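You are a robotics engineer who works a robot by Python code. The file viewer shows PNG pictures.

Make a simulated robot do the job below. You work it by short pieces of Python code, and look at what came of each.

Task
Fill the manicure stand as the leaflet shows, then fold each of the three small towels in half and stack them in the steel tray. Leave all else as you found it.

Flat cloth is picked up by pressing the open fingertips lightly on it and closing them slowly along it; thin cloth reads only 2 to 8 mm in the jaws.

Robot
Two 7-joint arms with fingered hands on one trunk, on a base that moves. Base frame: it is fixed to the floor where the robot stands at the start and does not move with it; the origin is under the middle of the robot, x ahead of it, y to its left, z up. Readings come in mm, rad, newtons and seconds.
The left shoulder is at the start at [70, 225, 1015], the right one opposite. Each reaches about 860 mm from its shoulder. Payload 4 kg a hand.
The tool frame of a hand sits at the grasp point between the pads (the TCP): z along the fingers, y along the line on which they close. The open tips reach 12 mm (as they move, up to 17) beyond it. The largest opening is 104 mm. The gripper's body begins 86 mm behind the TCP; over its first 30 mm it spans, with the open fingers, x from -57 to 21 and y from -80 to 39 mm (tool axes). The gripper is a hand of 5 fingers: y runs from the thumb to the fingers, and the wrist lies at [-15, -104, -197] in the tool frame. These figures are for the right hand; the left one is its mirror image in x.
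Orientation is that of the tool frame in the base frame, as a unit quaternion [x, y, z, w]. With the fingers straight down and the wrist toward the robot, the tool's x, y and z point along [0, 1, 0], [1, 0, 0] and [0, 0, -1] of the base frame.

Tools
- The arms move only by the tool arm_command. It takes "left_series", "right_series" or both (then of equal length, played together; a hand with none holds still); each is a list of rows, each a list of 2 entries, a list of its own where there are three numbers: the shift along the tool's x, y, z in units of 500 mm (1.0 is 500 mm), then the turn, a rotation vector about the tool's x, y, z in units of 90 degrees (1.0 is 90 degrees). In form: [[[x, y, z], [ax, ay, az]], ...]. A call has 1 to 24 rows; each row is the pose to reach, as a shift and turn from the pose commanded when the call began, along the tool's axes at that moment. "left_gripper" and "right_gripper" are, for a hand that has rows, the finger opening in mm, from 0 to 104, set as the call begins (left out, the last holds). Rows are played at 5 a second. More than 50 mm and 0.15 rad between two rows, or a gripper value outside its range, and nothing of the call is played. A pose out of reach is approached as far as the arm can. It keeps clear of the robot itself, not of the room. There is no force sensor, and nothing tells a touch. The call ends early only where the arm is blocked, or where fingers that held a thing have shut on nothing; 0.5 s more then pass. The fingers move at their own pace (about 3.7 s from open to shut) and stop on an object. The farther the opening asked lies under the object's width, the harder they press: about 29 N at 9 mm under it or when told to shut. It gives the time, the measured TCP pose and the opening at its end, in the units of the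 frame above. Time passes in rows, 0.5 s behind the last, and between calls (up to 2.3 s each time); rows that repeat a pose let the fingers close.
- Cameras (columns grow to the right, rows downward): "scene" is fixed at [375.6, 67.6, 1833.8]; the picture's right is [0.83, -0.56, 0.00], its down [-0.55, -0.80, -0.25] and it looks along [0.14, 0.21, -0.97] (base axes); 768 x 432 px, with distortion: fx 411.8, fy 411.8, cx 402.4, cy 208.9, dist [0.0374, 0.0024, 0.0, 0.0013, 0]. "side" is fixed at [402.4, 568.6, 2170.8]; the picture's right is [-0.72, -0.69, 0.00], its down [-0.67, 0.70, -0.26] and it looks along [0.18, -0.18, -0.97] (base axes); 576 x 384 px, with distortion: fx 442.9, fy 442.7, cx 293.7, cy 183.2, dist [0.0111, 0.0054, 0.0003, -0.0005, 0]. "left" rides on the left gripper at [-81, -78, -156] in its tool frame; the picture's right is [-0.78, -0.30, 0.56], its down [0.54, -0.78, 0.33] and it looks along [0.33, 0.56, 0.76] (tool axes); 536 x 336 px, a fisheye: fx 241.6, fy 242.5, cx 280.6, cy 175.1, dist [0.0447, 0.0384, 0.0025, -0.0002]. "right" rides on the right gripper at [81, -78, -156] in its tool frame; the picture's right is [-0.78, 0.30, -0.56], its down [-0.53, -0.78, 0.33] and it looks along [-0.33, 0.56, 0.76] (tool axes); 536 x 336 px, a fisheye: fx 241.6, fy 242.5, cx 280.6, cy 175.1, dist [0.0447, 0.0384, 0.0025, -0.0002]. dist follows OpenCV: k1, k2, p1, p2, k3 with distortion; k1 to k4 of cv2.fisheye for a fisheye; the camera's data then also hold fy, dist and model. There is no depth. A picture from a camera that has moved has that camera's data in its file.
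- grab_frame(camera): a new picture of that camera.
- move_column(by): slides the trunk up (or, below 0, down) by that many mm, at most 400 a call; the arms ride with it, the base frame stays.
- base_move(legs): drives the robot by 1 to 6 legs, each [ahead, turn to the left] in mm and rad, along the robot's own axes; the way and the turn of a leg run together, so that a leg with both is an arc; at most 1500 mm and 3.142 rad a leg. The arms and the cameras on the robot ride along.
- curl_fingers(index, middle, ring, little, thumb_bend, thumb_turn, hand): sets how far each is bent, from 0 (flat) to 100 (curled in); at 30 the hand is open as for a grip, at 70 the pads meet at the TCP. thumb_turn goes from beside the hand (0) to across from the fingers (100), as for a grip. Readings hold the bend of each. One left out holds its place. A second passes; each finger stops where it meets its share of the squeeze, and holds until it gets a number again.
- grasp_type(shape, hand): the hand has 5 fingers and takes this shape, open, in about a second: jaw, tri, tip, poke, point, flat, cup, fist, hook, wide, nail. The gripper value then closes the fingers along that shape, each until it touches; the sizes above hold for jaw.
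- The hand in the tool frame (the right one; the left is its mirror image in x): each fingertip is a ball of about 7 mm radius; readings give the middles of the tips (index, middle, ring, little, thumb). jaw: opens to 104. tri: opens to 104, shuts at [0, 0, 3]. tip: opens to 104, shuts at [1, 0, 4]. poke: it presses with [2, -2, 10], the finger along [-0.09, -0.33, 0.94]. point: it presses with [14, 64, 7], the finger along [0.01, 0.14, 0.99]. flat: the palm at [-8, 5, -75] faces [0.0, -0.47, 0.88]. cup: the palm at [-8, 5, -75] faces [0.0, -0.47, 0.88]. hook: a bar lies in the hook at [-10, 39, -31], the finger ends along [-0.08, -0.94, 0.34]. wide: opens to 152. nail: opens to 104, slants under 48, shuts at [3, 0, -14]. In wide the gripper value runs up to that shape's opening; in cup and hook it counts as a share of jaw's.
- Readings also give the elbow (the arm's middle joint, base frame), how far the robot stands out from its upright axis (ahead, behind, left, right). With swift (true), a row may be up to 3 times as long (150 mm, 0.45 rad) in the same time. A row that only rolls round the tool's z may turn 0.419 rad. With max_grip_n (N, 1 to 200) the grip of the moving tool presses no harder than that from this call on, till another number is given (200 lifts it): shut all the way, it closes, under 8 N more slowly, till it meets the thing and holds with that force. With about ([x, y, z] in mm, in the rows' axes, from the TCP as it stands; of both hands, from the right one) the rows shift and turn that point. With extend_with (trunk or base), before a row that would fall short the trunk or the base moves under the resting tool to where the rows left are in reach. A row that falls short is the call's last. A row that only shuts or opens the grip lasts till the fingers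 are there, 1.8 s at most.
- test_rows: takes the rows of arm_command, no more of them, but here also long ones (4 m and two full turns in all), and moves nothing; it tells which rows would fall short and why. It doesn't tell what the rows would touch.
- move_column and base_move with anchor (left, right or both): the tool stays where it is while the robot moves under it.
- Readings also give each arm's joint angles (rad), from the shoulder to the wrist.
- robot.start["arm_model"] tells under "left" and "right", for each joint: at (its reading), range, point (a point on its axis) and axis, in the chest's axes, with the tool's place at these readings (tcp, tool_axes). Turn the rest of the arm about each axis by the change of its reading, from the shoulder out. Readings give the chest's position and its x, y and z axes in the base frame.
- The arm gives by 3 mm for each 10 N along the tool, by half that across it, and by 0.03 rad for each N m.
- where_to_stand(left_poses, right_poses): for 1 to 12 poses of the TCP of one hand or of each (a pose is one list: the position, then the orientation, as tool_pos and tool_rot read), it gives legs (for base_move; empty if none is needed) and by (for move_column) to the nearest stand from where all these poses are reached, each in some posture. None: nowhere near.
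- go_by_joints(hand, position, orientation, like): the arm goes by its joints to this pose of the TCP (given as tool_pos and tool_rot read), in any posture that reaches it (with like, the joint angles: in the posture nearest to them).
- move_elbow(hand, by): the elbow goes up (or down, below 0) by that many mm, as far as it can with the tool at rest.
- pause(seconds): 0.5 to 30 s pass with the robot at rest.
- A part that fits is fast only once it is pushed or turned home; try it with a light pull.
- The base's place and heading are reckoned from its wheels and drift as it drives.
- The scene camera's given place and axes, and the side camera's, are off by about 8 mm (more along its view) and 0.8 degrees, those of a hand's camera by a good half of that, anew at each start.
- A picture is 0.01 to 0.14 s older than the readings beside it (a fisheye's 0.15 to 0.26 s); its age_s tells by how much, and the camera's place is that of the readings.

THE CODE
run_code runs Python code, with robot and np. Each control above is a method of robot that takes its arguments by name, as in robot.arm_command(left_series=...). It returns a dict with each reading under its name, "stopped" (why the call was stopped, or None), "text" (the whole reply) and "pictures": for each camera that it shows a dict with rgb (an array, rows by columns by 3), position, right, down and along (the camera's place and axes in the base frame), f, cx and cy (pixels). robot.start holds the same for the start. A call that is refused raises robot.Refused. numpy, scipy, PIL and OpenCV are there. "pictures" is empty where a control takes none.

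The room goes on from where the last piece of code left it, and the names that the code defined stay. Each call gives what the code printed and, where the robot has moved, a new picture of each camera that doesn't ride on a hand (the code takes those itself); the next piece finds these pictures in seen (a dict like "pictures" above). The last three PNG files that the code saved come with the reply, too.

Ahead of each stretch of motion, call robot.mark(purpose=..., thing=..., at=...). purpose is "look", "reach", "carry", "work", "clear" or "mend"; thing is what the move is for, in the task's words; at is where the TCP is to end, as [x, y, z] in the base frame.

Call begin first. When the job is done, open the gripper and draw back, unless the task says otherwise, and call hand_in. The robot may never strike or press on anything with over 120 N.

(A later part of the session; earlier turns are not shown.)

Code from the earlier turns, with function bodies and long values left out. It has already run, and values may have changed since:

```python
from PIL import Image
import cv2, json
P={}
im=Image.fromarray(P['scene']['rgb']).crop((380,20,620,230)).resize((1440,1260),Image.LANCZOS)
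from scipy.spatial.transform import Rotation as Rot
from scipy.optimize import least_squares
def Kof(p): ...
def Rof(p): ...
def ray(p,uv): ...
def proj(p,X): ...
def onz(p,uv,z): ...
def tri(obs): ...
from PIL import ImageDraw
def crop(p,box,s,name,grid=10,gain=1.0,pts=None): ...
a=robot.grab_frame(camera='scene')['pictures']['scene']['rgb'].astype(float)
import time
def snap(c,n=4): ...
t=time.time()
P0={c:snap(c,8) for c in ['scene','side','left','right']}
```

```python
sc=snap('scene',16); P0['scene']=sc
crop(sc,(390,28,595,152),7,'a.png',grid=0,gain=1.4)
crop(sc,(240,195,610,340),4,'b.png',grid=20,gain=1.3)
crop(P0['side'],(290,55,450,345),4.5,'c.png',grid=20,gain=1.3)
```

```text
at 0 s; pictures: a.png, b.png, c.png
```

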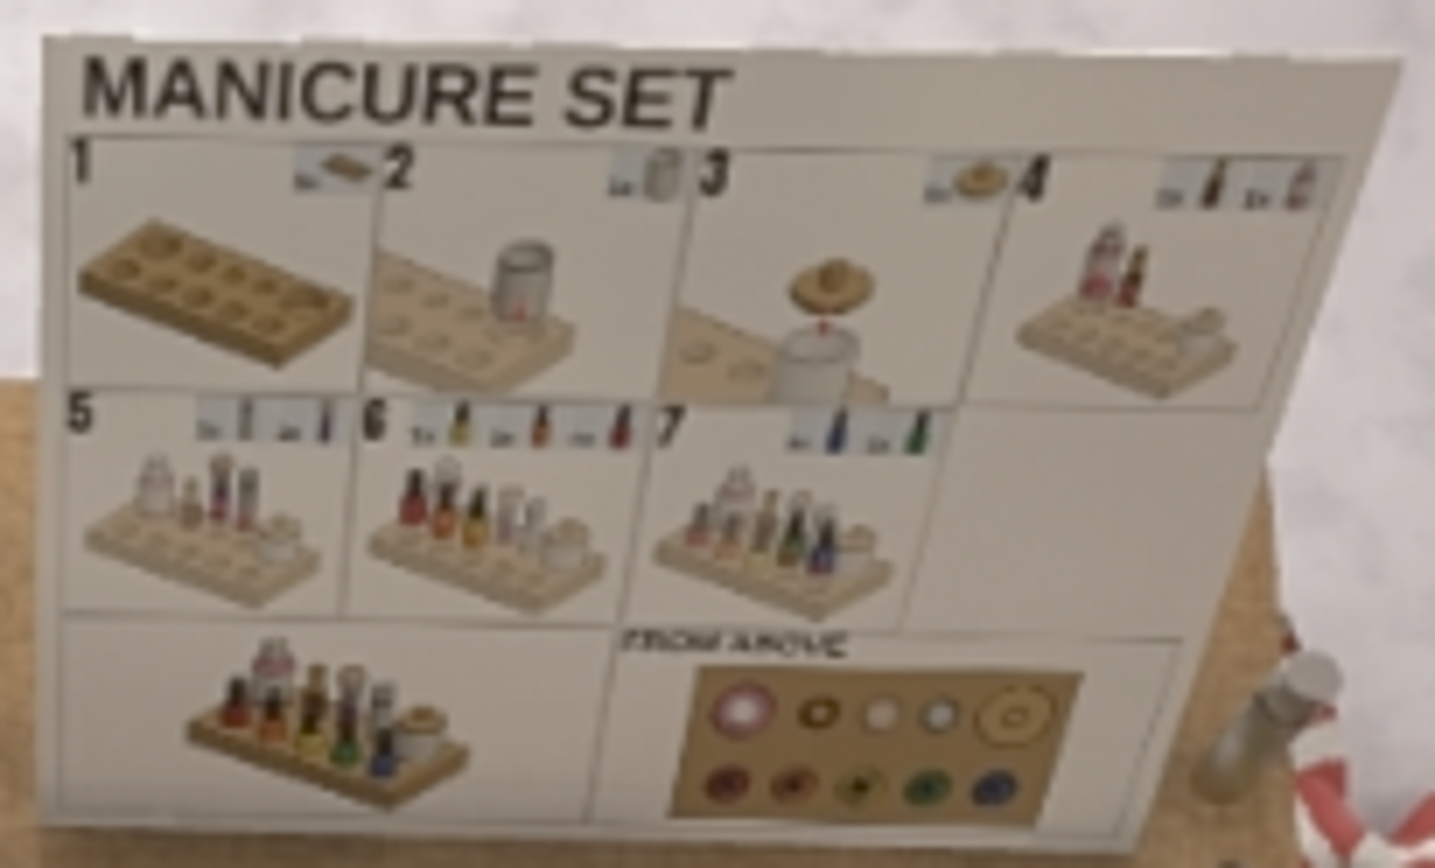

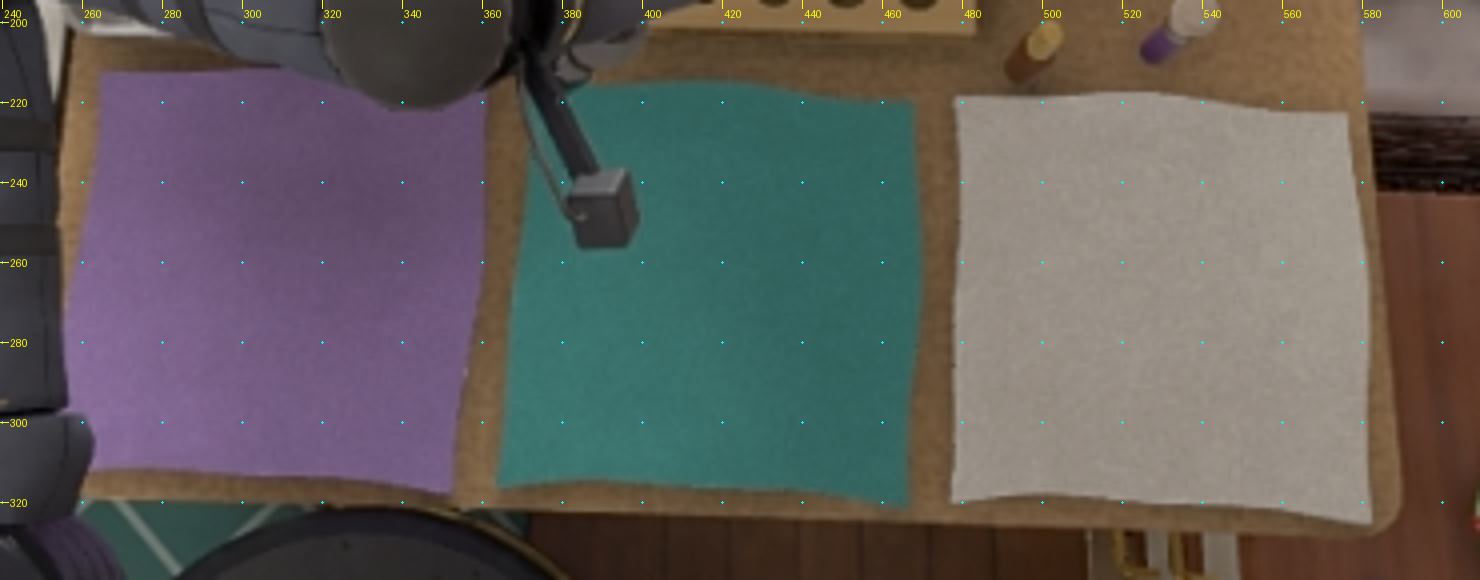

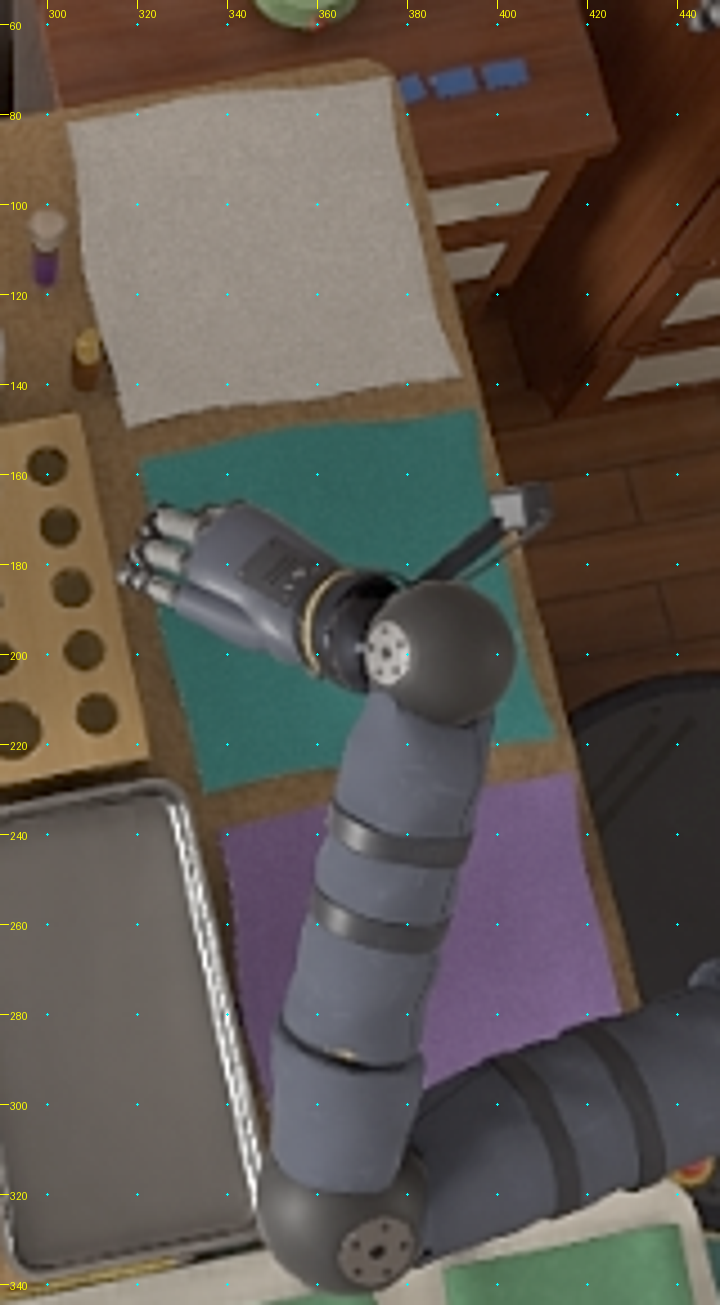

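```python
def cp(x0,y0,s): return lambda X,Y:(x0+X/s-.5,y0+Y/s-.5)
sa=cp(420,110,8); sb=cp(240,195,4); s0=cp(250,70,8)
d1=cp(180,60,8); d2=cp(200,200,8); d3=cp(290,55,4.5)
l1=cp(250,20,9); l2=cp(240,110,7); l0=cp(0,0,2.5); r0=cp(0,0,2.5)
OBS={
'B5':dict(scene=sa(394,480),side=d1(818,815),left=l2(411,230)),
'B4':dict(scene=sa(236,476),side=d1(843,933),left=l2(373,402)),
'B3':dict(scene=sa(115,472),side=d1(858,1028),left=l2(345,542)),
'B2':dict(side=d1(878,1130),left=l2(313,699)),
'B1':dict(side=d1(901,1257),left=l2(273,899)),
'F5':dict(scene=sa(395,657),side=d1(964,788),left=l2(603,212)),
'F4':dict(scene=sa(252,652),side=d1(986,895),left=l2(575,380)),
'F3':dict(scene=sa(107,649),side=d1(1007,1005),left=l2(544,560)),
'F2':dict(side=d1(1029,1115),left=l2(510,747)),
'F1':dict(side=d1(1052,1228),left=l2(472,940)),
'sBR':dict(scene=sa(504,377),side=d1(717,747),left=l2(331,126)),
'sFR':dict(scene=sa(512,749),side=d1(1020,694),left=l2(725,80)),
'sFL':dict(side=d1(1146,1306),left=l2(558,1124)),
'sBL':dict(scene=s0(1077,680),side=d2(667,246)),
'wBL':dict(scene=sa(466,872),side=d1(1107,722),left=l1(1038,1002),right=r0(127,37)),
'wBR':dict(scene=sa(1256,905),side=d1(998,180),left=l1(1102,133),right=r0(449,41)),
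'wFL':dict(scene=sb(952,500),side=d3(461,376),left=l0(1304,316),right=r0(169,344)),
'wFR':dict(scene=sb(1371,523),side=d3(391,77),left=l0(1234,33),right=r0(551,266)),
'tBR':dict(scene=sa(388,882),side=d1(1124,778),left=l2(888,241),right=r0(86,46)),
'tFR':dict(scene=sb(906,506),side=d3(476,408),left=l0(1319,358),right=r0(124,365)),
'tFL':dict(scene=sb(497,487),side=d3(553,737),left=l0(1309,832)),
'tBL':dict(side=d2(1083,251),left=l2(712,1283)),
'pBR':dict(side=d2(1112,316),left=l0(852,776)),
'lfBR':dict(scene=sa(1055,319),side=d1(556,367),left=l1(416,446)),
'lfTR':dict(scene=cp(390,28,7)(1403,60),side=d1(57,125),left=l0(459,63)),
'lfTL':dict(scene=cp(390,28,7)(43,35),side=d2(66,166)),
'lfBL':dict(scene=s0(1166,605),side=d2(563,208)),
'jar':dict(scene=sa(695,519),side=d1(828,576),left=l1(524,669)),
'green':dict(scene=sa(1170,357),side=d1(638,257),left=l1(410,220)),
'brush':dict(scene=sa(955,704),side=d1(965,359),left=l1(769,255)),
'oil':dict(scene=sa(661,745),side=d1(1038,565),left=l1(810,600)),
'silver':dict(scene=sa(1261,120),side=d1(443,217),left=l1(175,205)),
'red':dict(scene=s0(1037,418),side=d2(487,298)),
'pink':dict(scene=s0(983,189),side=d2(311,374)),
'blue':dict(scene=s0(652,403),side=d2(539,635)),
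'lid':dict(scene=s0(568,201),side=d2(305,811)),
'yellow':dict(scene=s0(314,241),side=d2(446,981)),
'orange':dict(scene=s0(211,381),side=d2(599,1034)),
}
for k,o in OBS.items():
    X,e=tri([(P0[c],uv) for c,uv in o.items()]); print(k,X,e)
```

```text
B5 [728.  285.3 817. ] [array([-2.1, -2.6]), array([0.2, 0.6]), array([ 3.5, -3.4])]
B4 [684.8 314.1 821.2] [array([-2. , -2.4]), array([0.4, 0.7]), array([ 3.3, -3.7])]
B3 [653.3 337.2 820.8] [array([-1.9, -2.3]), array([0.6, 0.6]), array([ 2.9, -3.5])]
B2 [617.1 364.3 826.4] [array([0.4, 1.4]), array([ 0. , -2.4])]
B1 [575.5 393.6 826.1] [array([0.6, 1.4]), array([-0.2, -2.6])]
F5 [694.1 236.4 814.9] [array([-1.6, -2.7]), array([0.2, 0.6]), array([ 3.9, -3.1])]
F4 [655.9 263.  817. ] [array([-1.7, -2.5]), array([0.3, 0.8]), array([ 3.7, -3.5])]
F3 [617.6 289.8 818.5] [array([-1.6, -2.5]), array([0.6, 0.8]), array([ 3.4, -3.7])]
F2 [578.7 319.2 826.1] [array([0.5, 1.4]), array([-0.1, -2.9])]
F1 [541.4 345.  827.6] [array([0.6, 1.3]), array([-0.3, -2.8])]
sBR [777.4 293.4 819.5] [array([-2.3, -2.4]), array([0.1, 0.4]), array([ 3.3, -3.2])]
sFR [707.5 191.  811.5] [array([-1.6, -2.8]), array([-0.2,  0.4]), array([ 4.3, -2.8])]
sFL [494.8 341.3 827. ] [array([0.8, 1.1]), array([-0.6, -2.6])]
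sBL [572.1 440.1 806.3] [array([ 0.4, -0.2]), array([0.2, 0.3])]
wBL [674.5 170.1 793.5] [array([-2.5, -2.9]), array([0.5, 1. ]), array([ 3.9, -2.4]), array([ 3.2, -0.6])]
wBR [878.6  22.2 790.7] [array([-3.2, -4.1]), array([0.1, 0.5]), array([ 3.3, -1.6]), array([3. , 0.5])]
wFL [524.6 -31.3 790. ] [array([-1.9, -3.8]), array([1. , 1.4]), array([ 3.9, -1.9]), array([ 5.9, -0.4])]
wFR [ 727.1 -180.1  787. ] [array([-2.8, -5.2]), array([-0. ,  0.8]), array([ 3.2, -1.2]), array([4.9, 1.7])]
tBR [651.9 181.9 791.2] [array([-2.6, -2.9]), array([0.9, 1.3]), array([ 3.5, -2.3]), array([ 4.3, -1. ])]
tFR [500.4 -20.  789.3] [array([-1.2, -3.5]), array([0.9, 1.5]), array([ 3.8, -2.2]), array([ 4.7, -0.1])]
tFL [301.1 125.8 784.2] [array([ 0.4, -2.3]), array([1.4, 1.5]), array([ 2.6, -3.4])]
tBL [452.  329.8 807.2] [array([0.9, 0.9]), array([-0.8, -2.4])]
pBR [427.8 340.5 808.6] [array([0.7, 0.7]), array([-0.7, -1.8])]
lfBR [955.1 213.4 791.1] [array([-2.5, -3.2]), array([-0. , -0.2]), array([ 3.5, -2.1])]
lfTR [1041.1  336.6 1052.4] [array([-3.9, -2.9]), array([ 0. , -0.5]), array([ 2.9, -2.7])]
lfTL [ 702.5  577.3 1047.6] [array([-1.1,  0.6]), array([-0.6, -0.9])]
lfBL [616.6 455.2 780.5] [array([ 0., -0.]), array([0. , 0.1])]
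jar [790.4 216.  842.5] [array([-2. , -2.9]), array([-0.1,  0.2]), array([ 3.9, -2.7])]
green [938.9 173.8 858.7] [array([-2.5, -3.3]), array([-0.1, -0.3]), array([ 3.7, -2.2])]
brush [806.6 120.7 875.1] [array([-1.5, -3.4]), array([-0.1,  0. ]), array([ 4.5, -2. ])]
oil [728.7 160.5 864.4] [array([-1.7, -2.9]), array([-0.2, -0.1]), array([ 4.5, -2.1])]
silver [1001.9  219.7  875.2] [array([-3.6, -3.5]), array([-0.1, -0.7]), array([ 3.7, -2.5])]
red [601.4 505.  855.9] [array([ 0.1, -0.1]), array([0. , 0.1])]
pink [624.5 569.9 882.1] [array([-0.2,  0.1]), array([-0.1, -0.1])]
blue [500.8 578.4 858.3] [array([ 0.1, -0. ]), array([0. , 0.1])]
lid [522.5 684.  810.8] [array([-0.2,  0.1]), array([-0.1, -0.1])]
yellow [439.8 685.2 864.8] [array([ 0.1, -0.1]), array([0.1, 0.1])]
orange [387.9 660.5 865.2] [array([ 0.4, -0.2]), array([0.2, 0.3])]
at 0 s; pictures: none, as the robot has not moved
```

```python
def adj(p,c):
    # c: 3 shift (camera axes, mm), 3 rot (camera axes, rad)
    q=dict(p); R=Rof(p)
    q['position']=np.array(p['position'])+np.array(c[:3])@R
    R2=Rot.from_rotvec(c[3:6]).as_matrix().T@R
    q['right'],q['down'],q['along']=R2
    return q
cams=['scene','side','left','right']
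SIG={'scene':[6,6,10]+[np.radians(.55)]*3,'side':[6,6,10]+[np.radians(.55)]*3,'left':[3,3,4]+[np.radians(.35)]*3,'right':[3,3,4]+[np.radians(.35)]*3}
names=list(OBS)
plane={k:('s' if k[0] in 'BF' or k[:2] in('sB','sF') else 't' if k[0] in 'wtp' and k[1] in 'BF' else None) for k in names}
X0=np.array([tri([(P0[c],uv) for c,uv in OBS[k].items()])[0] for k in names])
def unpack(x):
    C={c:x[6*i:6*i+6]*SIG[c] for i,c in enumerate(cams)}
    return C,x[24:26],x[26:].reshape(-1,3)
def res(x):
    C,zz,X=unpack(x); Q={c:adj(P0[c],C[c]) for c in cams}; r=list(x[:24])
    for i,k in enumerate(names):
        for c,uv in OBS[k].items():
            r+=list((proj(Q[c],X[i])-uv)/(0.25 if k[0] in 'BF' else .5))
        if plane[k]=='s': r.append((X[i,2]-zz[0])/.2)
        if plane[k]=='t': r.append((X[i,2]-zz[1])/.7)
    return np.array(r)
s=least_squares(res,np.r_[np.zeros(24),815,790,X0.ravel()],loss='soft_l1')
C,zz,X=unpack(s.x); print(s.cost,zz)
cov=np.linalg.inv(s.jac.T@s.jac); print(np.sqrt(np.diag(cov))[24:32])
for c in cams: print(c,C[c][:3],np.degrees(C[c][3:]).round(2).tolist())
W=dict(zip(names,X))
for k in names: print(k,W[k],[np.round(proj(adj(P0[c],C[c]),W[k])-uv,1) for c,uv in OBS[k].items()])
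```

```text
17.949857504794767 [815.9 791.4]
[4.5 4.7 4.3 3.7 4.5 4.  3.9 4.5]
scene [-1.8  0.7 12.1] [0.35, -0.42, -0.56]
side [ 2.3 -0.4 -7.7] [-0.39, -0.01, 0.04]
left [0.4 0.9 1.2] [0.03, 0.73, 0.17]
right [ 1.3 -1.3 -0.1] [-0.18, -0.07, 0.01]
B5 [721.8 289.4 815.9] [array([-0.1,  0. ]), array([0.1, 0. ]), array([-0.1, -0.1])]
B4 [680.6 318.9 815.9] [array([ 0., -0.]), array([-0.3,  0.2]), array([ 0.2, -0. ])]
B3 [649.  341.7 815.9] [array([ 0.1, -0. ]), array([-0., -0.]), array([0. , 0.1])]
B2 [614.8 365.7 815.9] [array([-0. , -0.1]), array([0. , 0.1])]
B1 [572.5 395.5 815.8] [array([ 0.2, -0. ]), array([-0.1, -0. ])]
F5 [687.4 240.6 815.9] [array([ 0.1, -0. ]), array([0., 0.]), array([0. , 0.1])]
F4 [650.2 267.2 815.9] [array([0., 0.]), array([-0.1,  0.1]), array([ 0., -0.])]
F3 [612.6 293.9 815.9] [array([ 0.1, -0.1]), array([0.1, 0.1]), array([0., 0.])]
F2 [575.5 320.4 815.9] [array([0.1, 0.1]), array([-0. , -0.1])]
F1 [538.2 347.  815.9] [array([-0. ,  0.1]), array([ 0., -0.])]
sBR [772.4 297.9 815.9] [array([-0. ,  0.2]), array([-0.3, -0.1]), array([0. , 0.1])]
sFR [699.2 195.7 815.9] [array([-0.2,  0. ]), array([-0.1, -0.1]), array([-0. , -0.1])]
sFL [490.7 343.1 815.9] [array([ 0.2, -0.1]), array([-0.1,  0. ])]
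sBL [563.2 446.4 815.9] [array([ 0.1, -0.1]), array([0.2, 0.1])]
wBL [671.4 174.  791.6] [array([ 0.1, -0.2]), array([-0.5, -0.1]), array([ 0.1, -0.1]), array([-0.3,  0.4])]
wBR [872.3  26.2 791.4] [array([0.1, 0.1]), array([-0.1, -0.2]), array([-0. , -0.2]), array([-0.5,  0.1])]
wFL [520.6 -26.6 791.5] [array([-0.4,  0.1]), array([-0.1,  0.2]), array([0.1, 0.2]), array([ 0.5, -0.3])]
wFR [ 719.9 -172.9  791.6] [array([-0.5, -0. ]), array([-0.5,  0.1]), array([-0.1, -0. ]), array([0.4, 0.3])]
tBR [647.5 185.2 791.2] [array([-0.4,  0.1]), array([0.4, 0.1]), array([-0., -0.]), array([ 0.2, -0.3])]
tFR [496.8 -15.6 791.1] [array([0.3, 0.3]), array([-0.2,  0.1]), array([ 0. , -0.3]), array([-0.5, -0. ])]
tFL [297.9 130.2 791.4] [array([0.3, 0.2]), array([ 0.5, -0.5]), array([-0.3,  0.2])]
tBL [447.3 332.6 791.4] [array([-0. ,  0.1]), array([ 0. , -0.1])]
pBR [422.9 344.2 791.5] [array([-0.4,  0. ]), array([0.2, 0.1])]
lfBR [946.9 218.2 790.5] [array([0.1, 0. ]), array([ 0.2, -0.3]), array([-0.2,  0.3])]
lfTR [1036.5  341.  1046.9] [array([0.2, 0. ]), array([0.1, 0.2]), array([-0.1,  0.1])]
lfTL [ 693.8  582.7 1050.6] [array([-0.3,  0.1]), array([-0.2, -0.4])]
lfBL [607.2 461.9 790.3] [array([-0.1,  0. ]), array([-0. , -0.1])]
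jar [782.8 220.5 843.4] [array([0., 0.]), array([ 0. , -0.1]), array([-0.,  0.])]
green [930.2 178.8 858.8] [array([0.1, 0. ]), array([ 0.1, -0.1]), array([-0.1,  0.2])]
brush [796.6 126.5 879.4] [array([ 0.1, -0.3]), array([0.2, 0.1]), array([0.1, 0. ])]
oil [720.  165.3 869.2] [array([-0.1, -0. ]), array([ 0. , -0.5]), array([-0. ,  0.1])]
silver [994.8 224.3 873. ] [array([-0.4, -0.2]), array([-0. , -0.5]), array([ 0.2, -0. ])]
red [592.5 511.1 862.5] [array([ 0.1, -0. ]), array([0.1, 0.1])]
pink [615.6 575.9 887.1] [array([ 0., -0.]), array([0., 0.])]
blue [492.8 584.5 861.2] [array([-0.1,  0. ]), array([-0.1, -0.1])]
lid [514.  690.8 812.8] [array([-0.1,  0.1]), array([-0.1, -0.1])]
yellow [431.7 692.1 864.3] [array([ 0., -0.]), array([0., 0.])]
orange [379.9 667.3 864.1] [array([ 0.1, -0. ]), array([0.1, 0.1])]
at 0 s; pictures: none, as the robot has not moved
```

```python
Q0={c:adj(P0[c],C[c]) for c in cams}
ang=np.radians(-35.5); U=np.array([np.cos(ang),np.sin(ang),0]); V=np.array([-np.sin(ang),np.cos(ang),0]); Z=np.array([0,0,1.])
TB=np.array([U,V,Z])
for k in names: print(k,TB@W[k])
def ortho(p,z,box,s,name=None,grid=50,gain=1.3,TBm=None):
    T=TB if TBm is None else TBm
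    u0,v0,u1,v1=box
    uu,vv=np.meshgrid(np.arange(u0,u1,1/s),np.arange(v1,v0,-1/s))
    X=uu[...,None]*T[0]+vv[...,None]*T[1]+z*Z
    uv=proj(p,X.reshape(-1,3)).reshape(*uu.shape,2).astype(np.float32)
    im=cv2.remap(p['rgb'],uv[...,0],uv[...,1],cv2.INTER_CUBIC)
    raw=im.copy()
    im=np.clip(255*(im/255.)**(1/gain),0,255).astype(np.uint8)
    im=Image.fromarray(im); d=ImageDraw.Draw(im)
    if grid:
        for u in range(-(-int(u0)//grid)*grid,int(u1),grid):
            d.text(((u-u0)*s+2,2),str(u),fill='yellow')
            for v in range(-(-int(v0)//grid)*grid,int(v1),grid):
                x,y=(u-u0)*s,(v1-v)*s; d.line([x-3,y,x+3,y],fill='cyan'); d.line([x,y-3,x,y+3],fill='cyan')
        for v in range(-(-int(v0)//grid)*grid,int(v1),grid): d.text((2,(v1-v)*s-5),str(v),fill='yellow')
    if name: im.save(name)
    return im if grid else raw
ortho(Q0['scene'],790,(-300,150,850,950),1.3,'a.png')
ortho(Q0['side'],790,(-300,150,850,950),1.3,'b.png')
ortho(Q0['side'],0,(-900,-700,1300,900),.6,'c.png',grid=100,gain=1.8)
```

```text
B5 [419.6 654.8 815.9]
B4 [368.9 654.8 815.9]
B3 [329.9 655.  815.9]
B2 [288.1 654.8 815.9]
B1 [236.4 654.4 815.8]
F5 [419.9 595.  815.9]
F4 [374.2 595.1 815.9]
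F3 [328.  595.  815.9]
F2 [282.5 595.  815.9]
F1 [236.6 595.1 815.9]
sBR [455.8 691.  815.9]
sFR [455.6 565.4 815.9]
sFL [200.2 564.3 815.9]
sBL [199.3 690.5 815.9]
wBL [445.5 531.5 791.6]
wBR [694.9 527.9 791.4]
wFL [439.3 280.7 791.5]
wFR [686.5 277.3 791.6]
tBR [419.5 526.8 791.2]
tFR [413.5 275.8 791.1]
tFL [167.  279.  791.4]
tBL [171.  530.6 791.4]
pBR [144.4 525.8 791.5]
lfBR [644.2 727.5 790.5]
lfTR [ 645.8  879.5 1046.9]
lfTL [ 226.5  877.3 1050.6]
lfBL [226.1 728.6 790.3]
jar [509.3 634.1 843.4]
green [653.5 685.7 858.8]
brush [575.1 565.6 879.4]
oil [490.2 552.7 869.2]
silver [679.6 760.3 873. ]
red [185.6 760.1 862.5]
pink [166.7 826.3 887.1]
blue [ 61.8 762.  861.2]
lid [ 17.3 860.9 812.8]
yellow [-50.5 814.1 864.3]
orange [-78.2 763.9 864.1]
at 0 s; pictures: a.png, b.png, c.png
```

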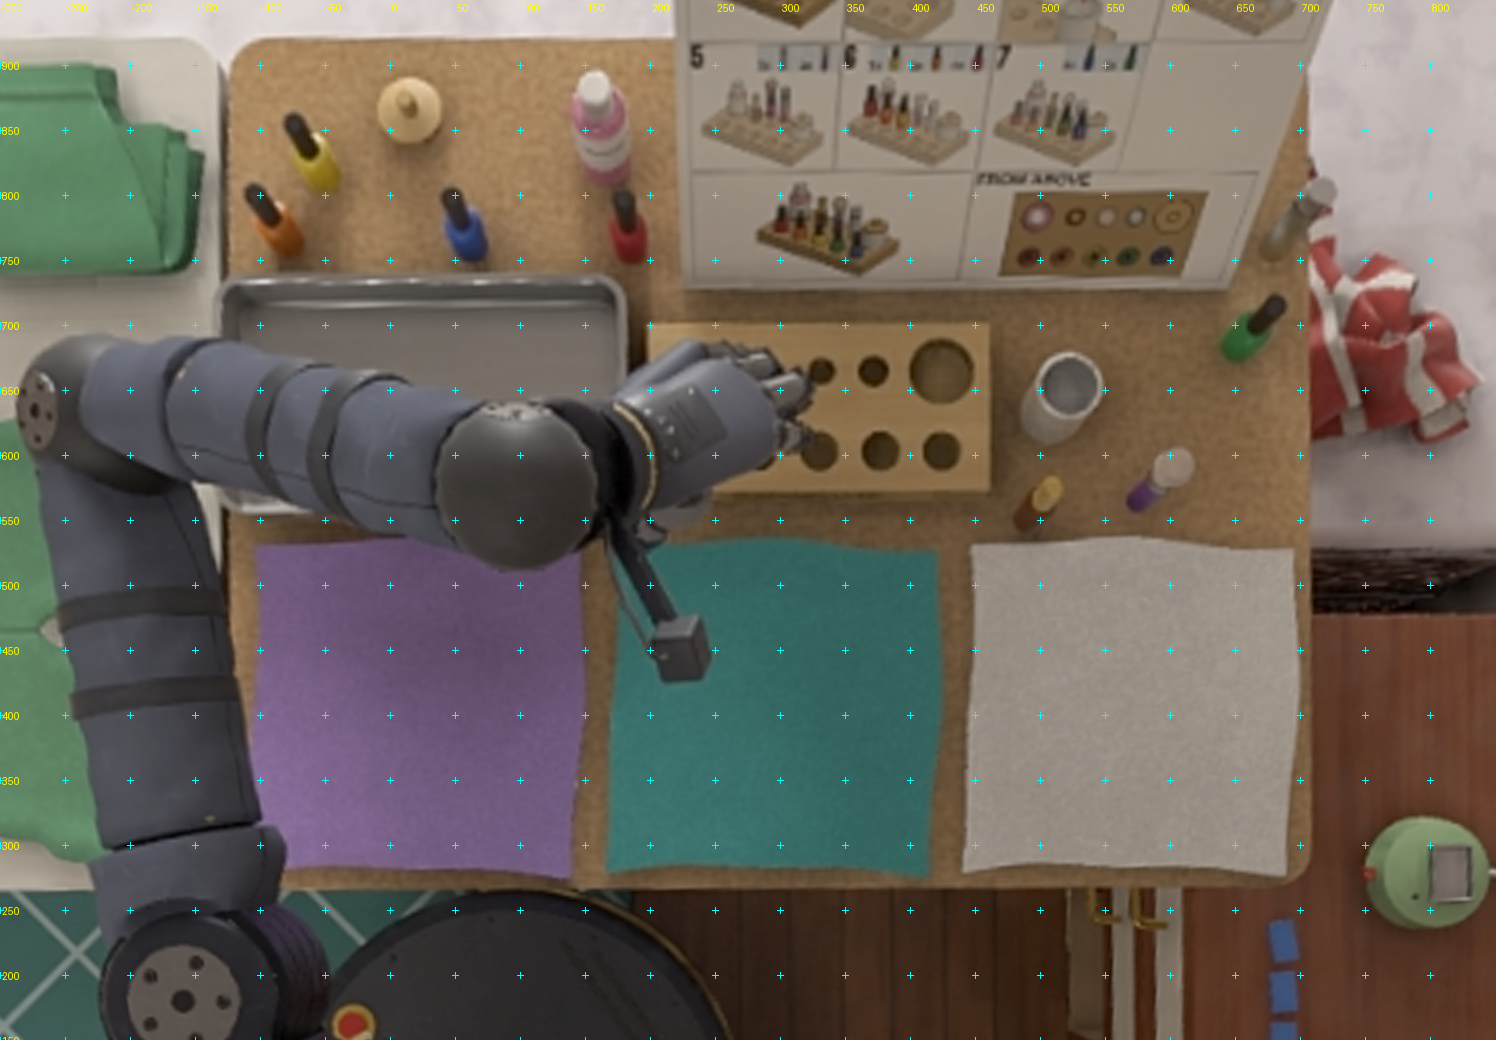

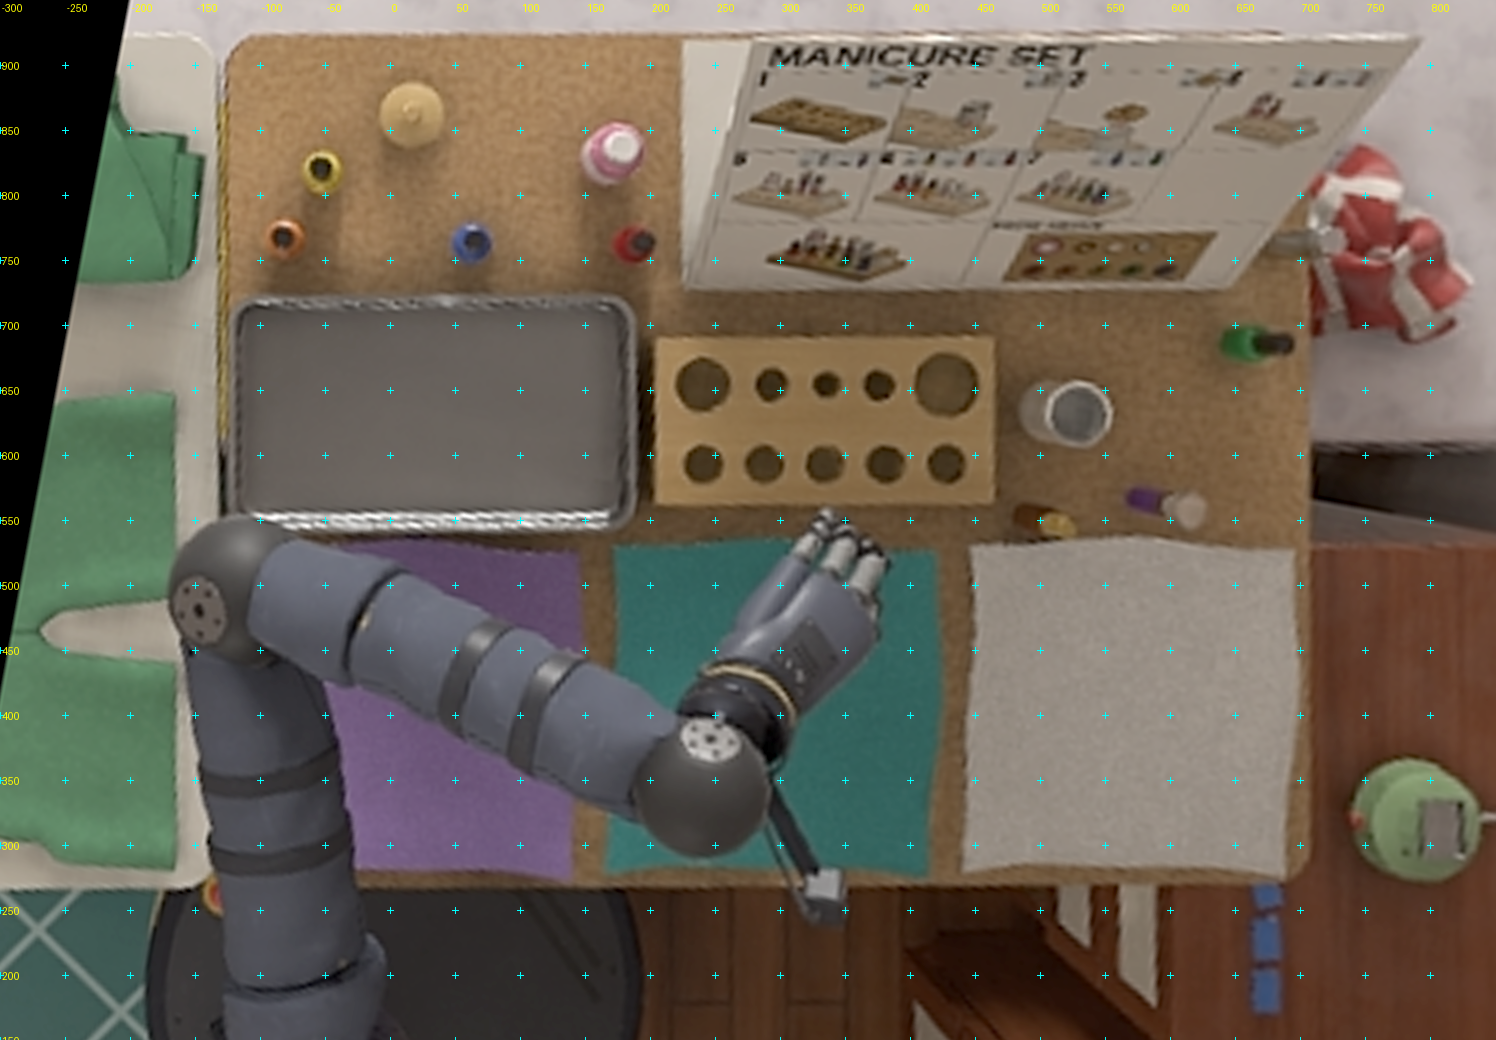

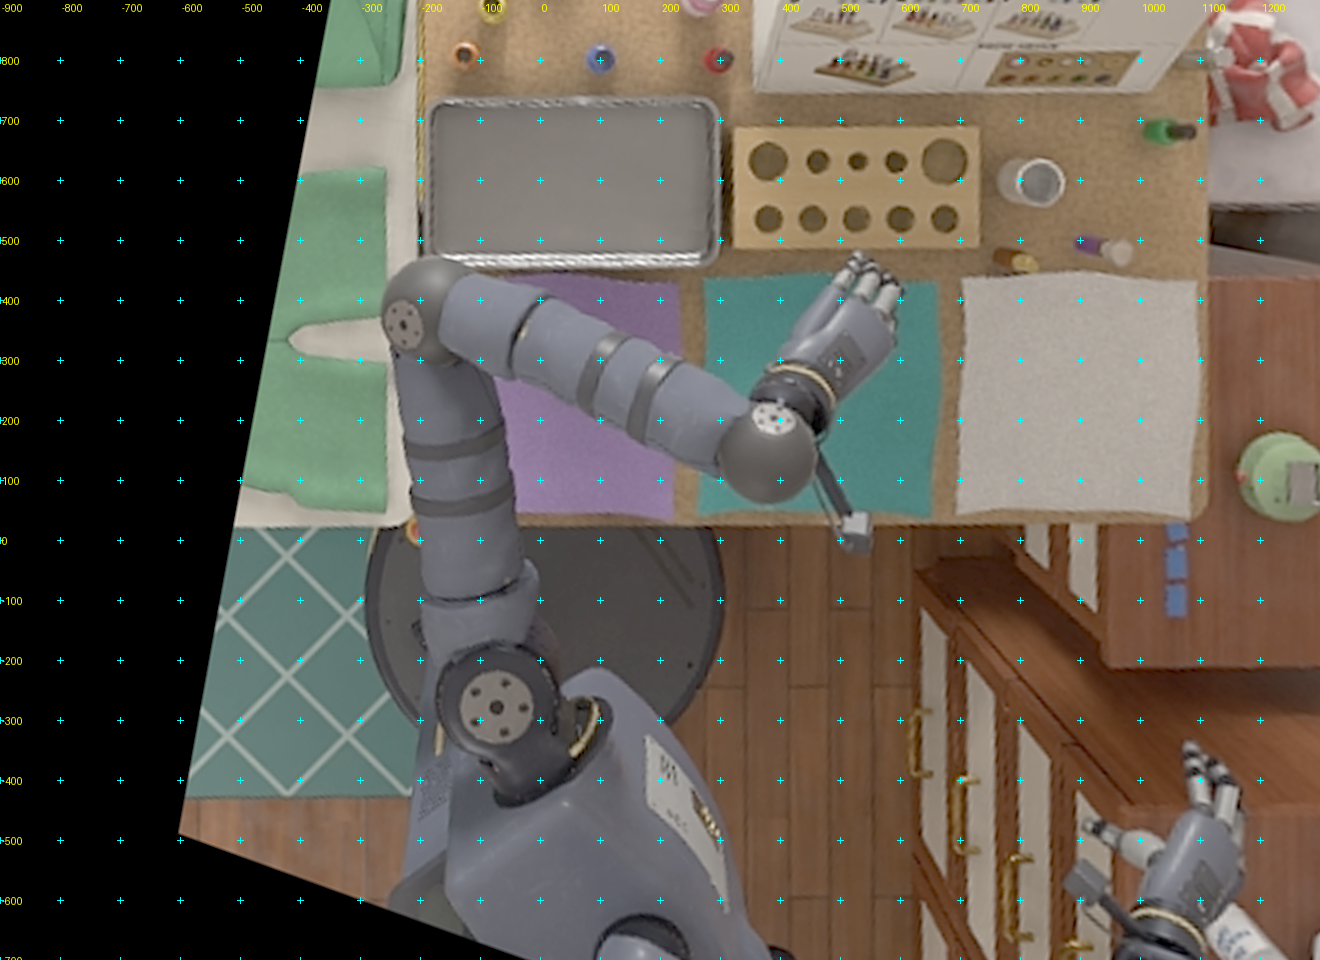

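```python
S=robot.start
cpos=np.array(S['chest position']); cax=np.array(S['chest axes'])
for h in ['left','right']:
    m=S['arm_model'][h]
    pts=cpos+np.array(m['point'])@cax
    print(h,pts,cpos+np.array(m['tcp'])@cax,S[h+'_tool_pos'])
    print((np.array(m['axis'])@cax).round(3).tolist())
    R=Rot.from_quat(S[h+'_tool_rot']).as_matrix(); print(R.T.round(3).tolist(),(np.array(m['tool_axes'])@cax).round(3).tolist())
    print('wrist',np.array(S[h+'_tool_pos'])+R@np.array([15 if h=='left' else -15,-104,-197]))
print(tri([(Q0['scene'],s0(752,1030)),(Q0['side'],d3(443,653))]))
print(tri([(Q0['scene'],(218,173)),(Q0['side'],d3(343,1210))]))
R=Rot.from_quat(S['left_tool_rot']).as_matrix()
tips=np.array(S['left_tool_pos'])+np.array(S['left_fingertips'])@R.T
crop(Q0['left'],(150,100,350,330),5,'a.png',gain=1.5,pts=proj(Q0['left'],tips))
crop(Q0['side'],(300,150,420,230),8,'b.png',gain=1.5,pts=proj(Q0['side'],tips))
R=Rot.from_quat(S['right_tool_rot']).as_matrix()
tips=np.array(S['right_tool_pos'])+np.array(S['right_fingertips'])@R.T
crop(Q0['side'],(400,0,576,130),7,'c.png',gain=1.5,pts=proj(Q0['side'],tips))
```

```text
left [[  70.   155.1 1014.8]
 [  70.   225.  1014.8]
 [ 109.4  315.8 1016.7]
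 [ 216.4  520.9 1032.9]
 [ 275.7  462.  1089.8]
 [ 372.   309.1 1198.3]
 [ 406.6  310.  1155.6]] [ 483.4  297.9 1004.7] [502.4, 268.8, 1010.3]
[[-0.0, -1.0, 0.0], [-0.047, 0.0, 0.999], [-0.399, -0.917, -0.019], [0.551, -0.223, -0.804], [-0.457, 0.725, -0.515], [-0.559, -0.684, -0.468], [-0.629, -0.018, 0.777]]
[[-0.013, 0.999, 0.041], [1.0, 0.012, 0.016], [0.015, 0.041, -0.999]] [[-0.013, 1.0, 0.012], [0.999, 0.012, 0.035], [0.034, 0.013, -0.999]]
wrist [ 395.2  274.4 1206.1]
right [[  70.  -155.  1014.8]
 [  70.  -225.  1014.8]
 [ 122.6 -308.1 1004.1]
 [ 259.9 -494.5  990.2]
 [ 303.6 -422.4 1046.1]
 [ 360.  -250.5 1154.4]
 [ 396.2 -251.3 1113. ]] [ 478.2 -239.4  964.9] [496.5, -267.2, 954.9]
[[-0.0, -1.0, 0.0], [-0.2, 0.0, -0.98], [0.531, -0.84, -0.109], [-0.428, -0.377, 0.821], [0.267, 0.815, 0.514], [0.622, -0.553, 0.554], [0.657, -0.015, -0.753]]
[[-0.003, 1.0, 0.004], [0.999, 0.003, 0.052], [0.052, 0.004, -0.999]] [[-0.004, 1.0, -0.023], [0.997, 0.006, 0.072], [0.072, -0.023, -0.997]]
wrist [ 382.4 -283.3 1146.1]
(array([ 396.2,  271.2, 1216.1]), [array([-0.6,  0.3]), array([-0.3, -0.3])])
(array([ 232.9,  492.2, 1078. ]), [array([ 1.5, -0.8]), array([1. , 0.9])])
at 0 s; pictures: a.png, b.png, c.png
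```

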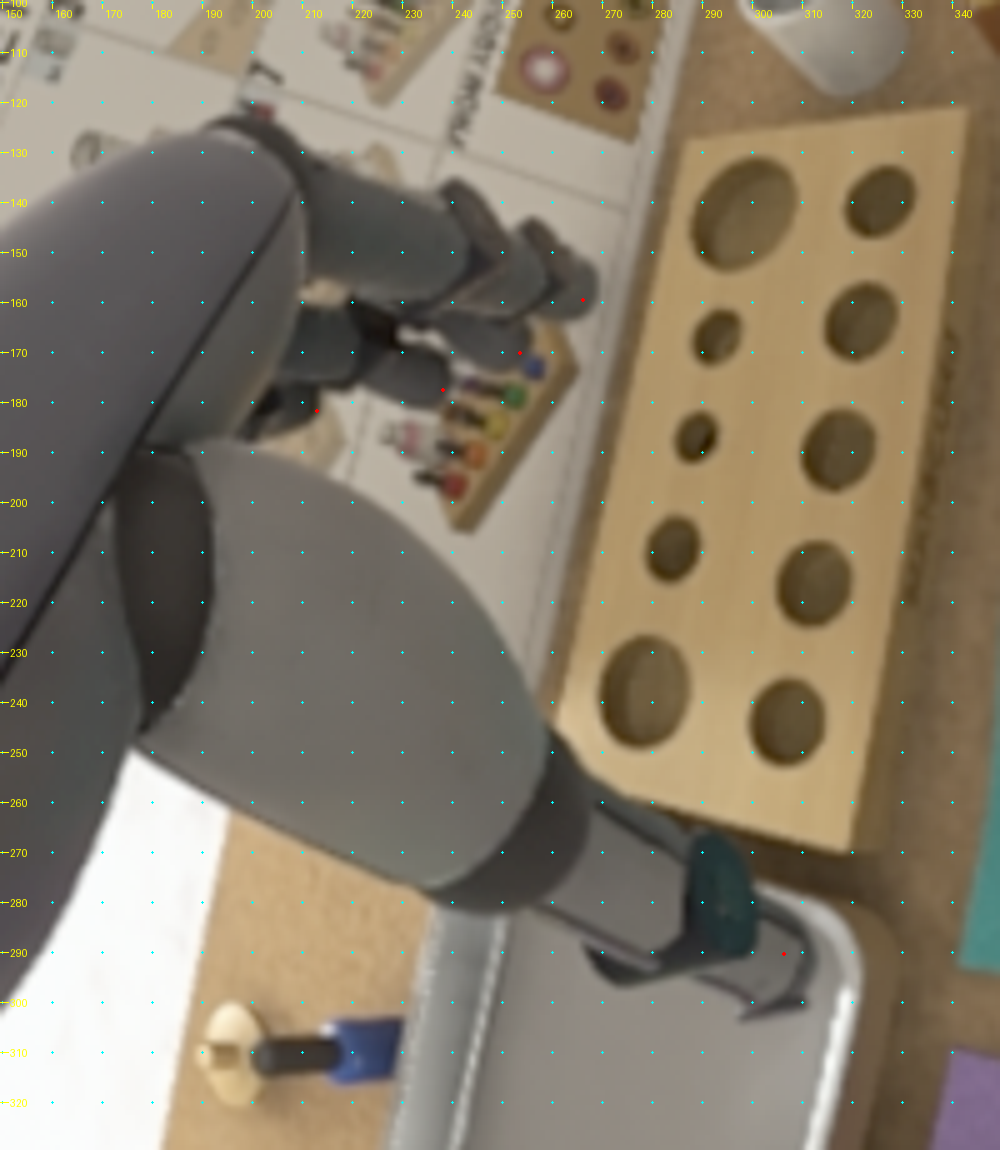

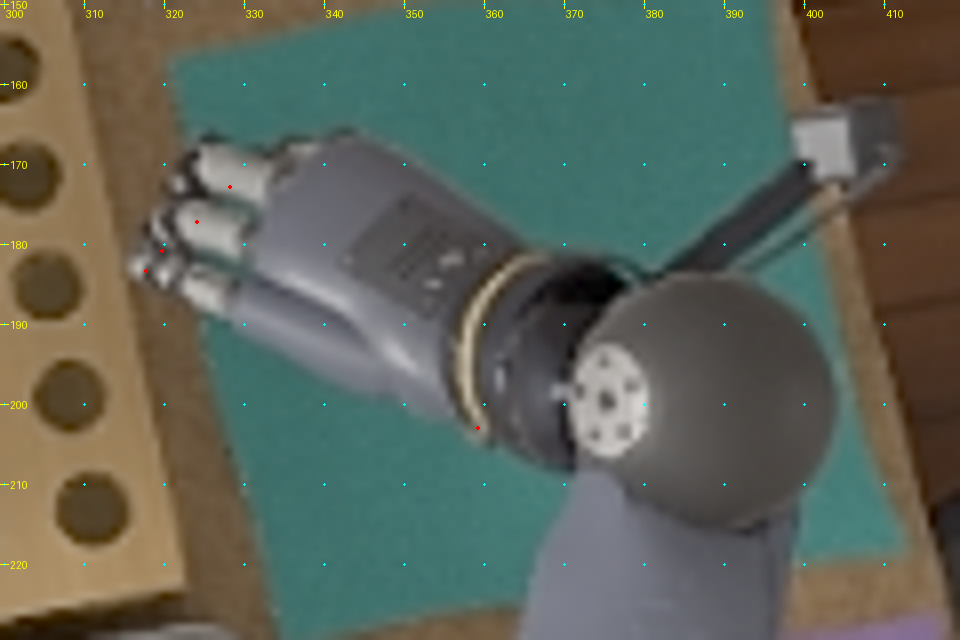

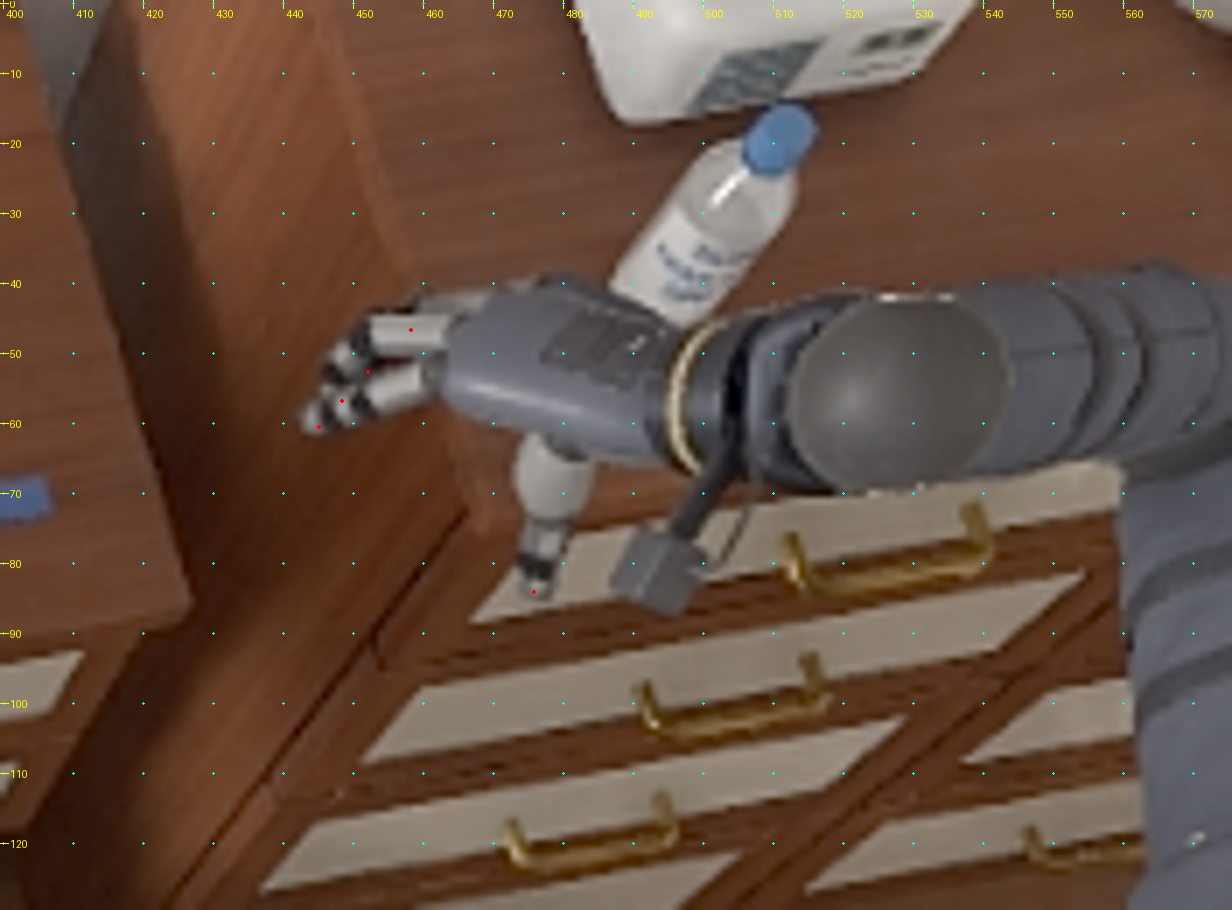

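```python
e=cp(400,0,7)
crop(Q0['right'],(230,180,536,336),4.5,'a.png',gain=1.5,grid=20)
crop(Q0['side'],(380,0,576,200),6,'b.png',gain=1.6,grid=20)
crop(Q0['scene'],(480,230,768,432),5,'c.png',gain=1.6,grid=20)
for z in (780,850): print('bottle base',TB@onz(Q0['side'],e(650,300),z))
for z in (900,950,1000,1050): print('cap',TB@onz(Q0['side'],e(787,130),z))
```

```text
bottle base [ 727.9 -157.2  780. ]
bottle base [ 691.2 -114.5  850. ]
cap [ 739.2 -172.7  900. ]
cap [ 710.1 -138.8  950. ]
cap [ 681.  -104.9 1000. ]
cap [ 651.9  -71.  1050. ]
at 0 s; pictures: a.png, b.png, c.png
```

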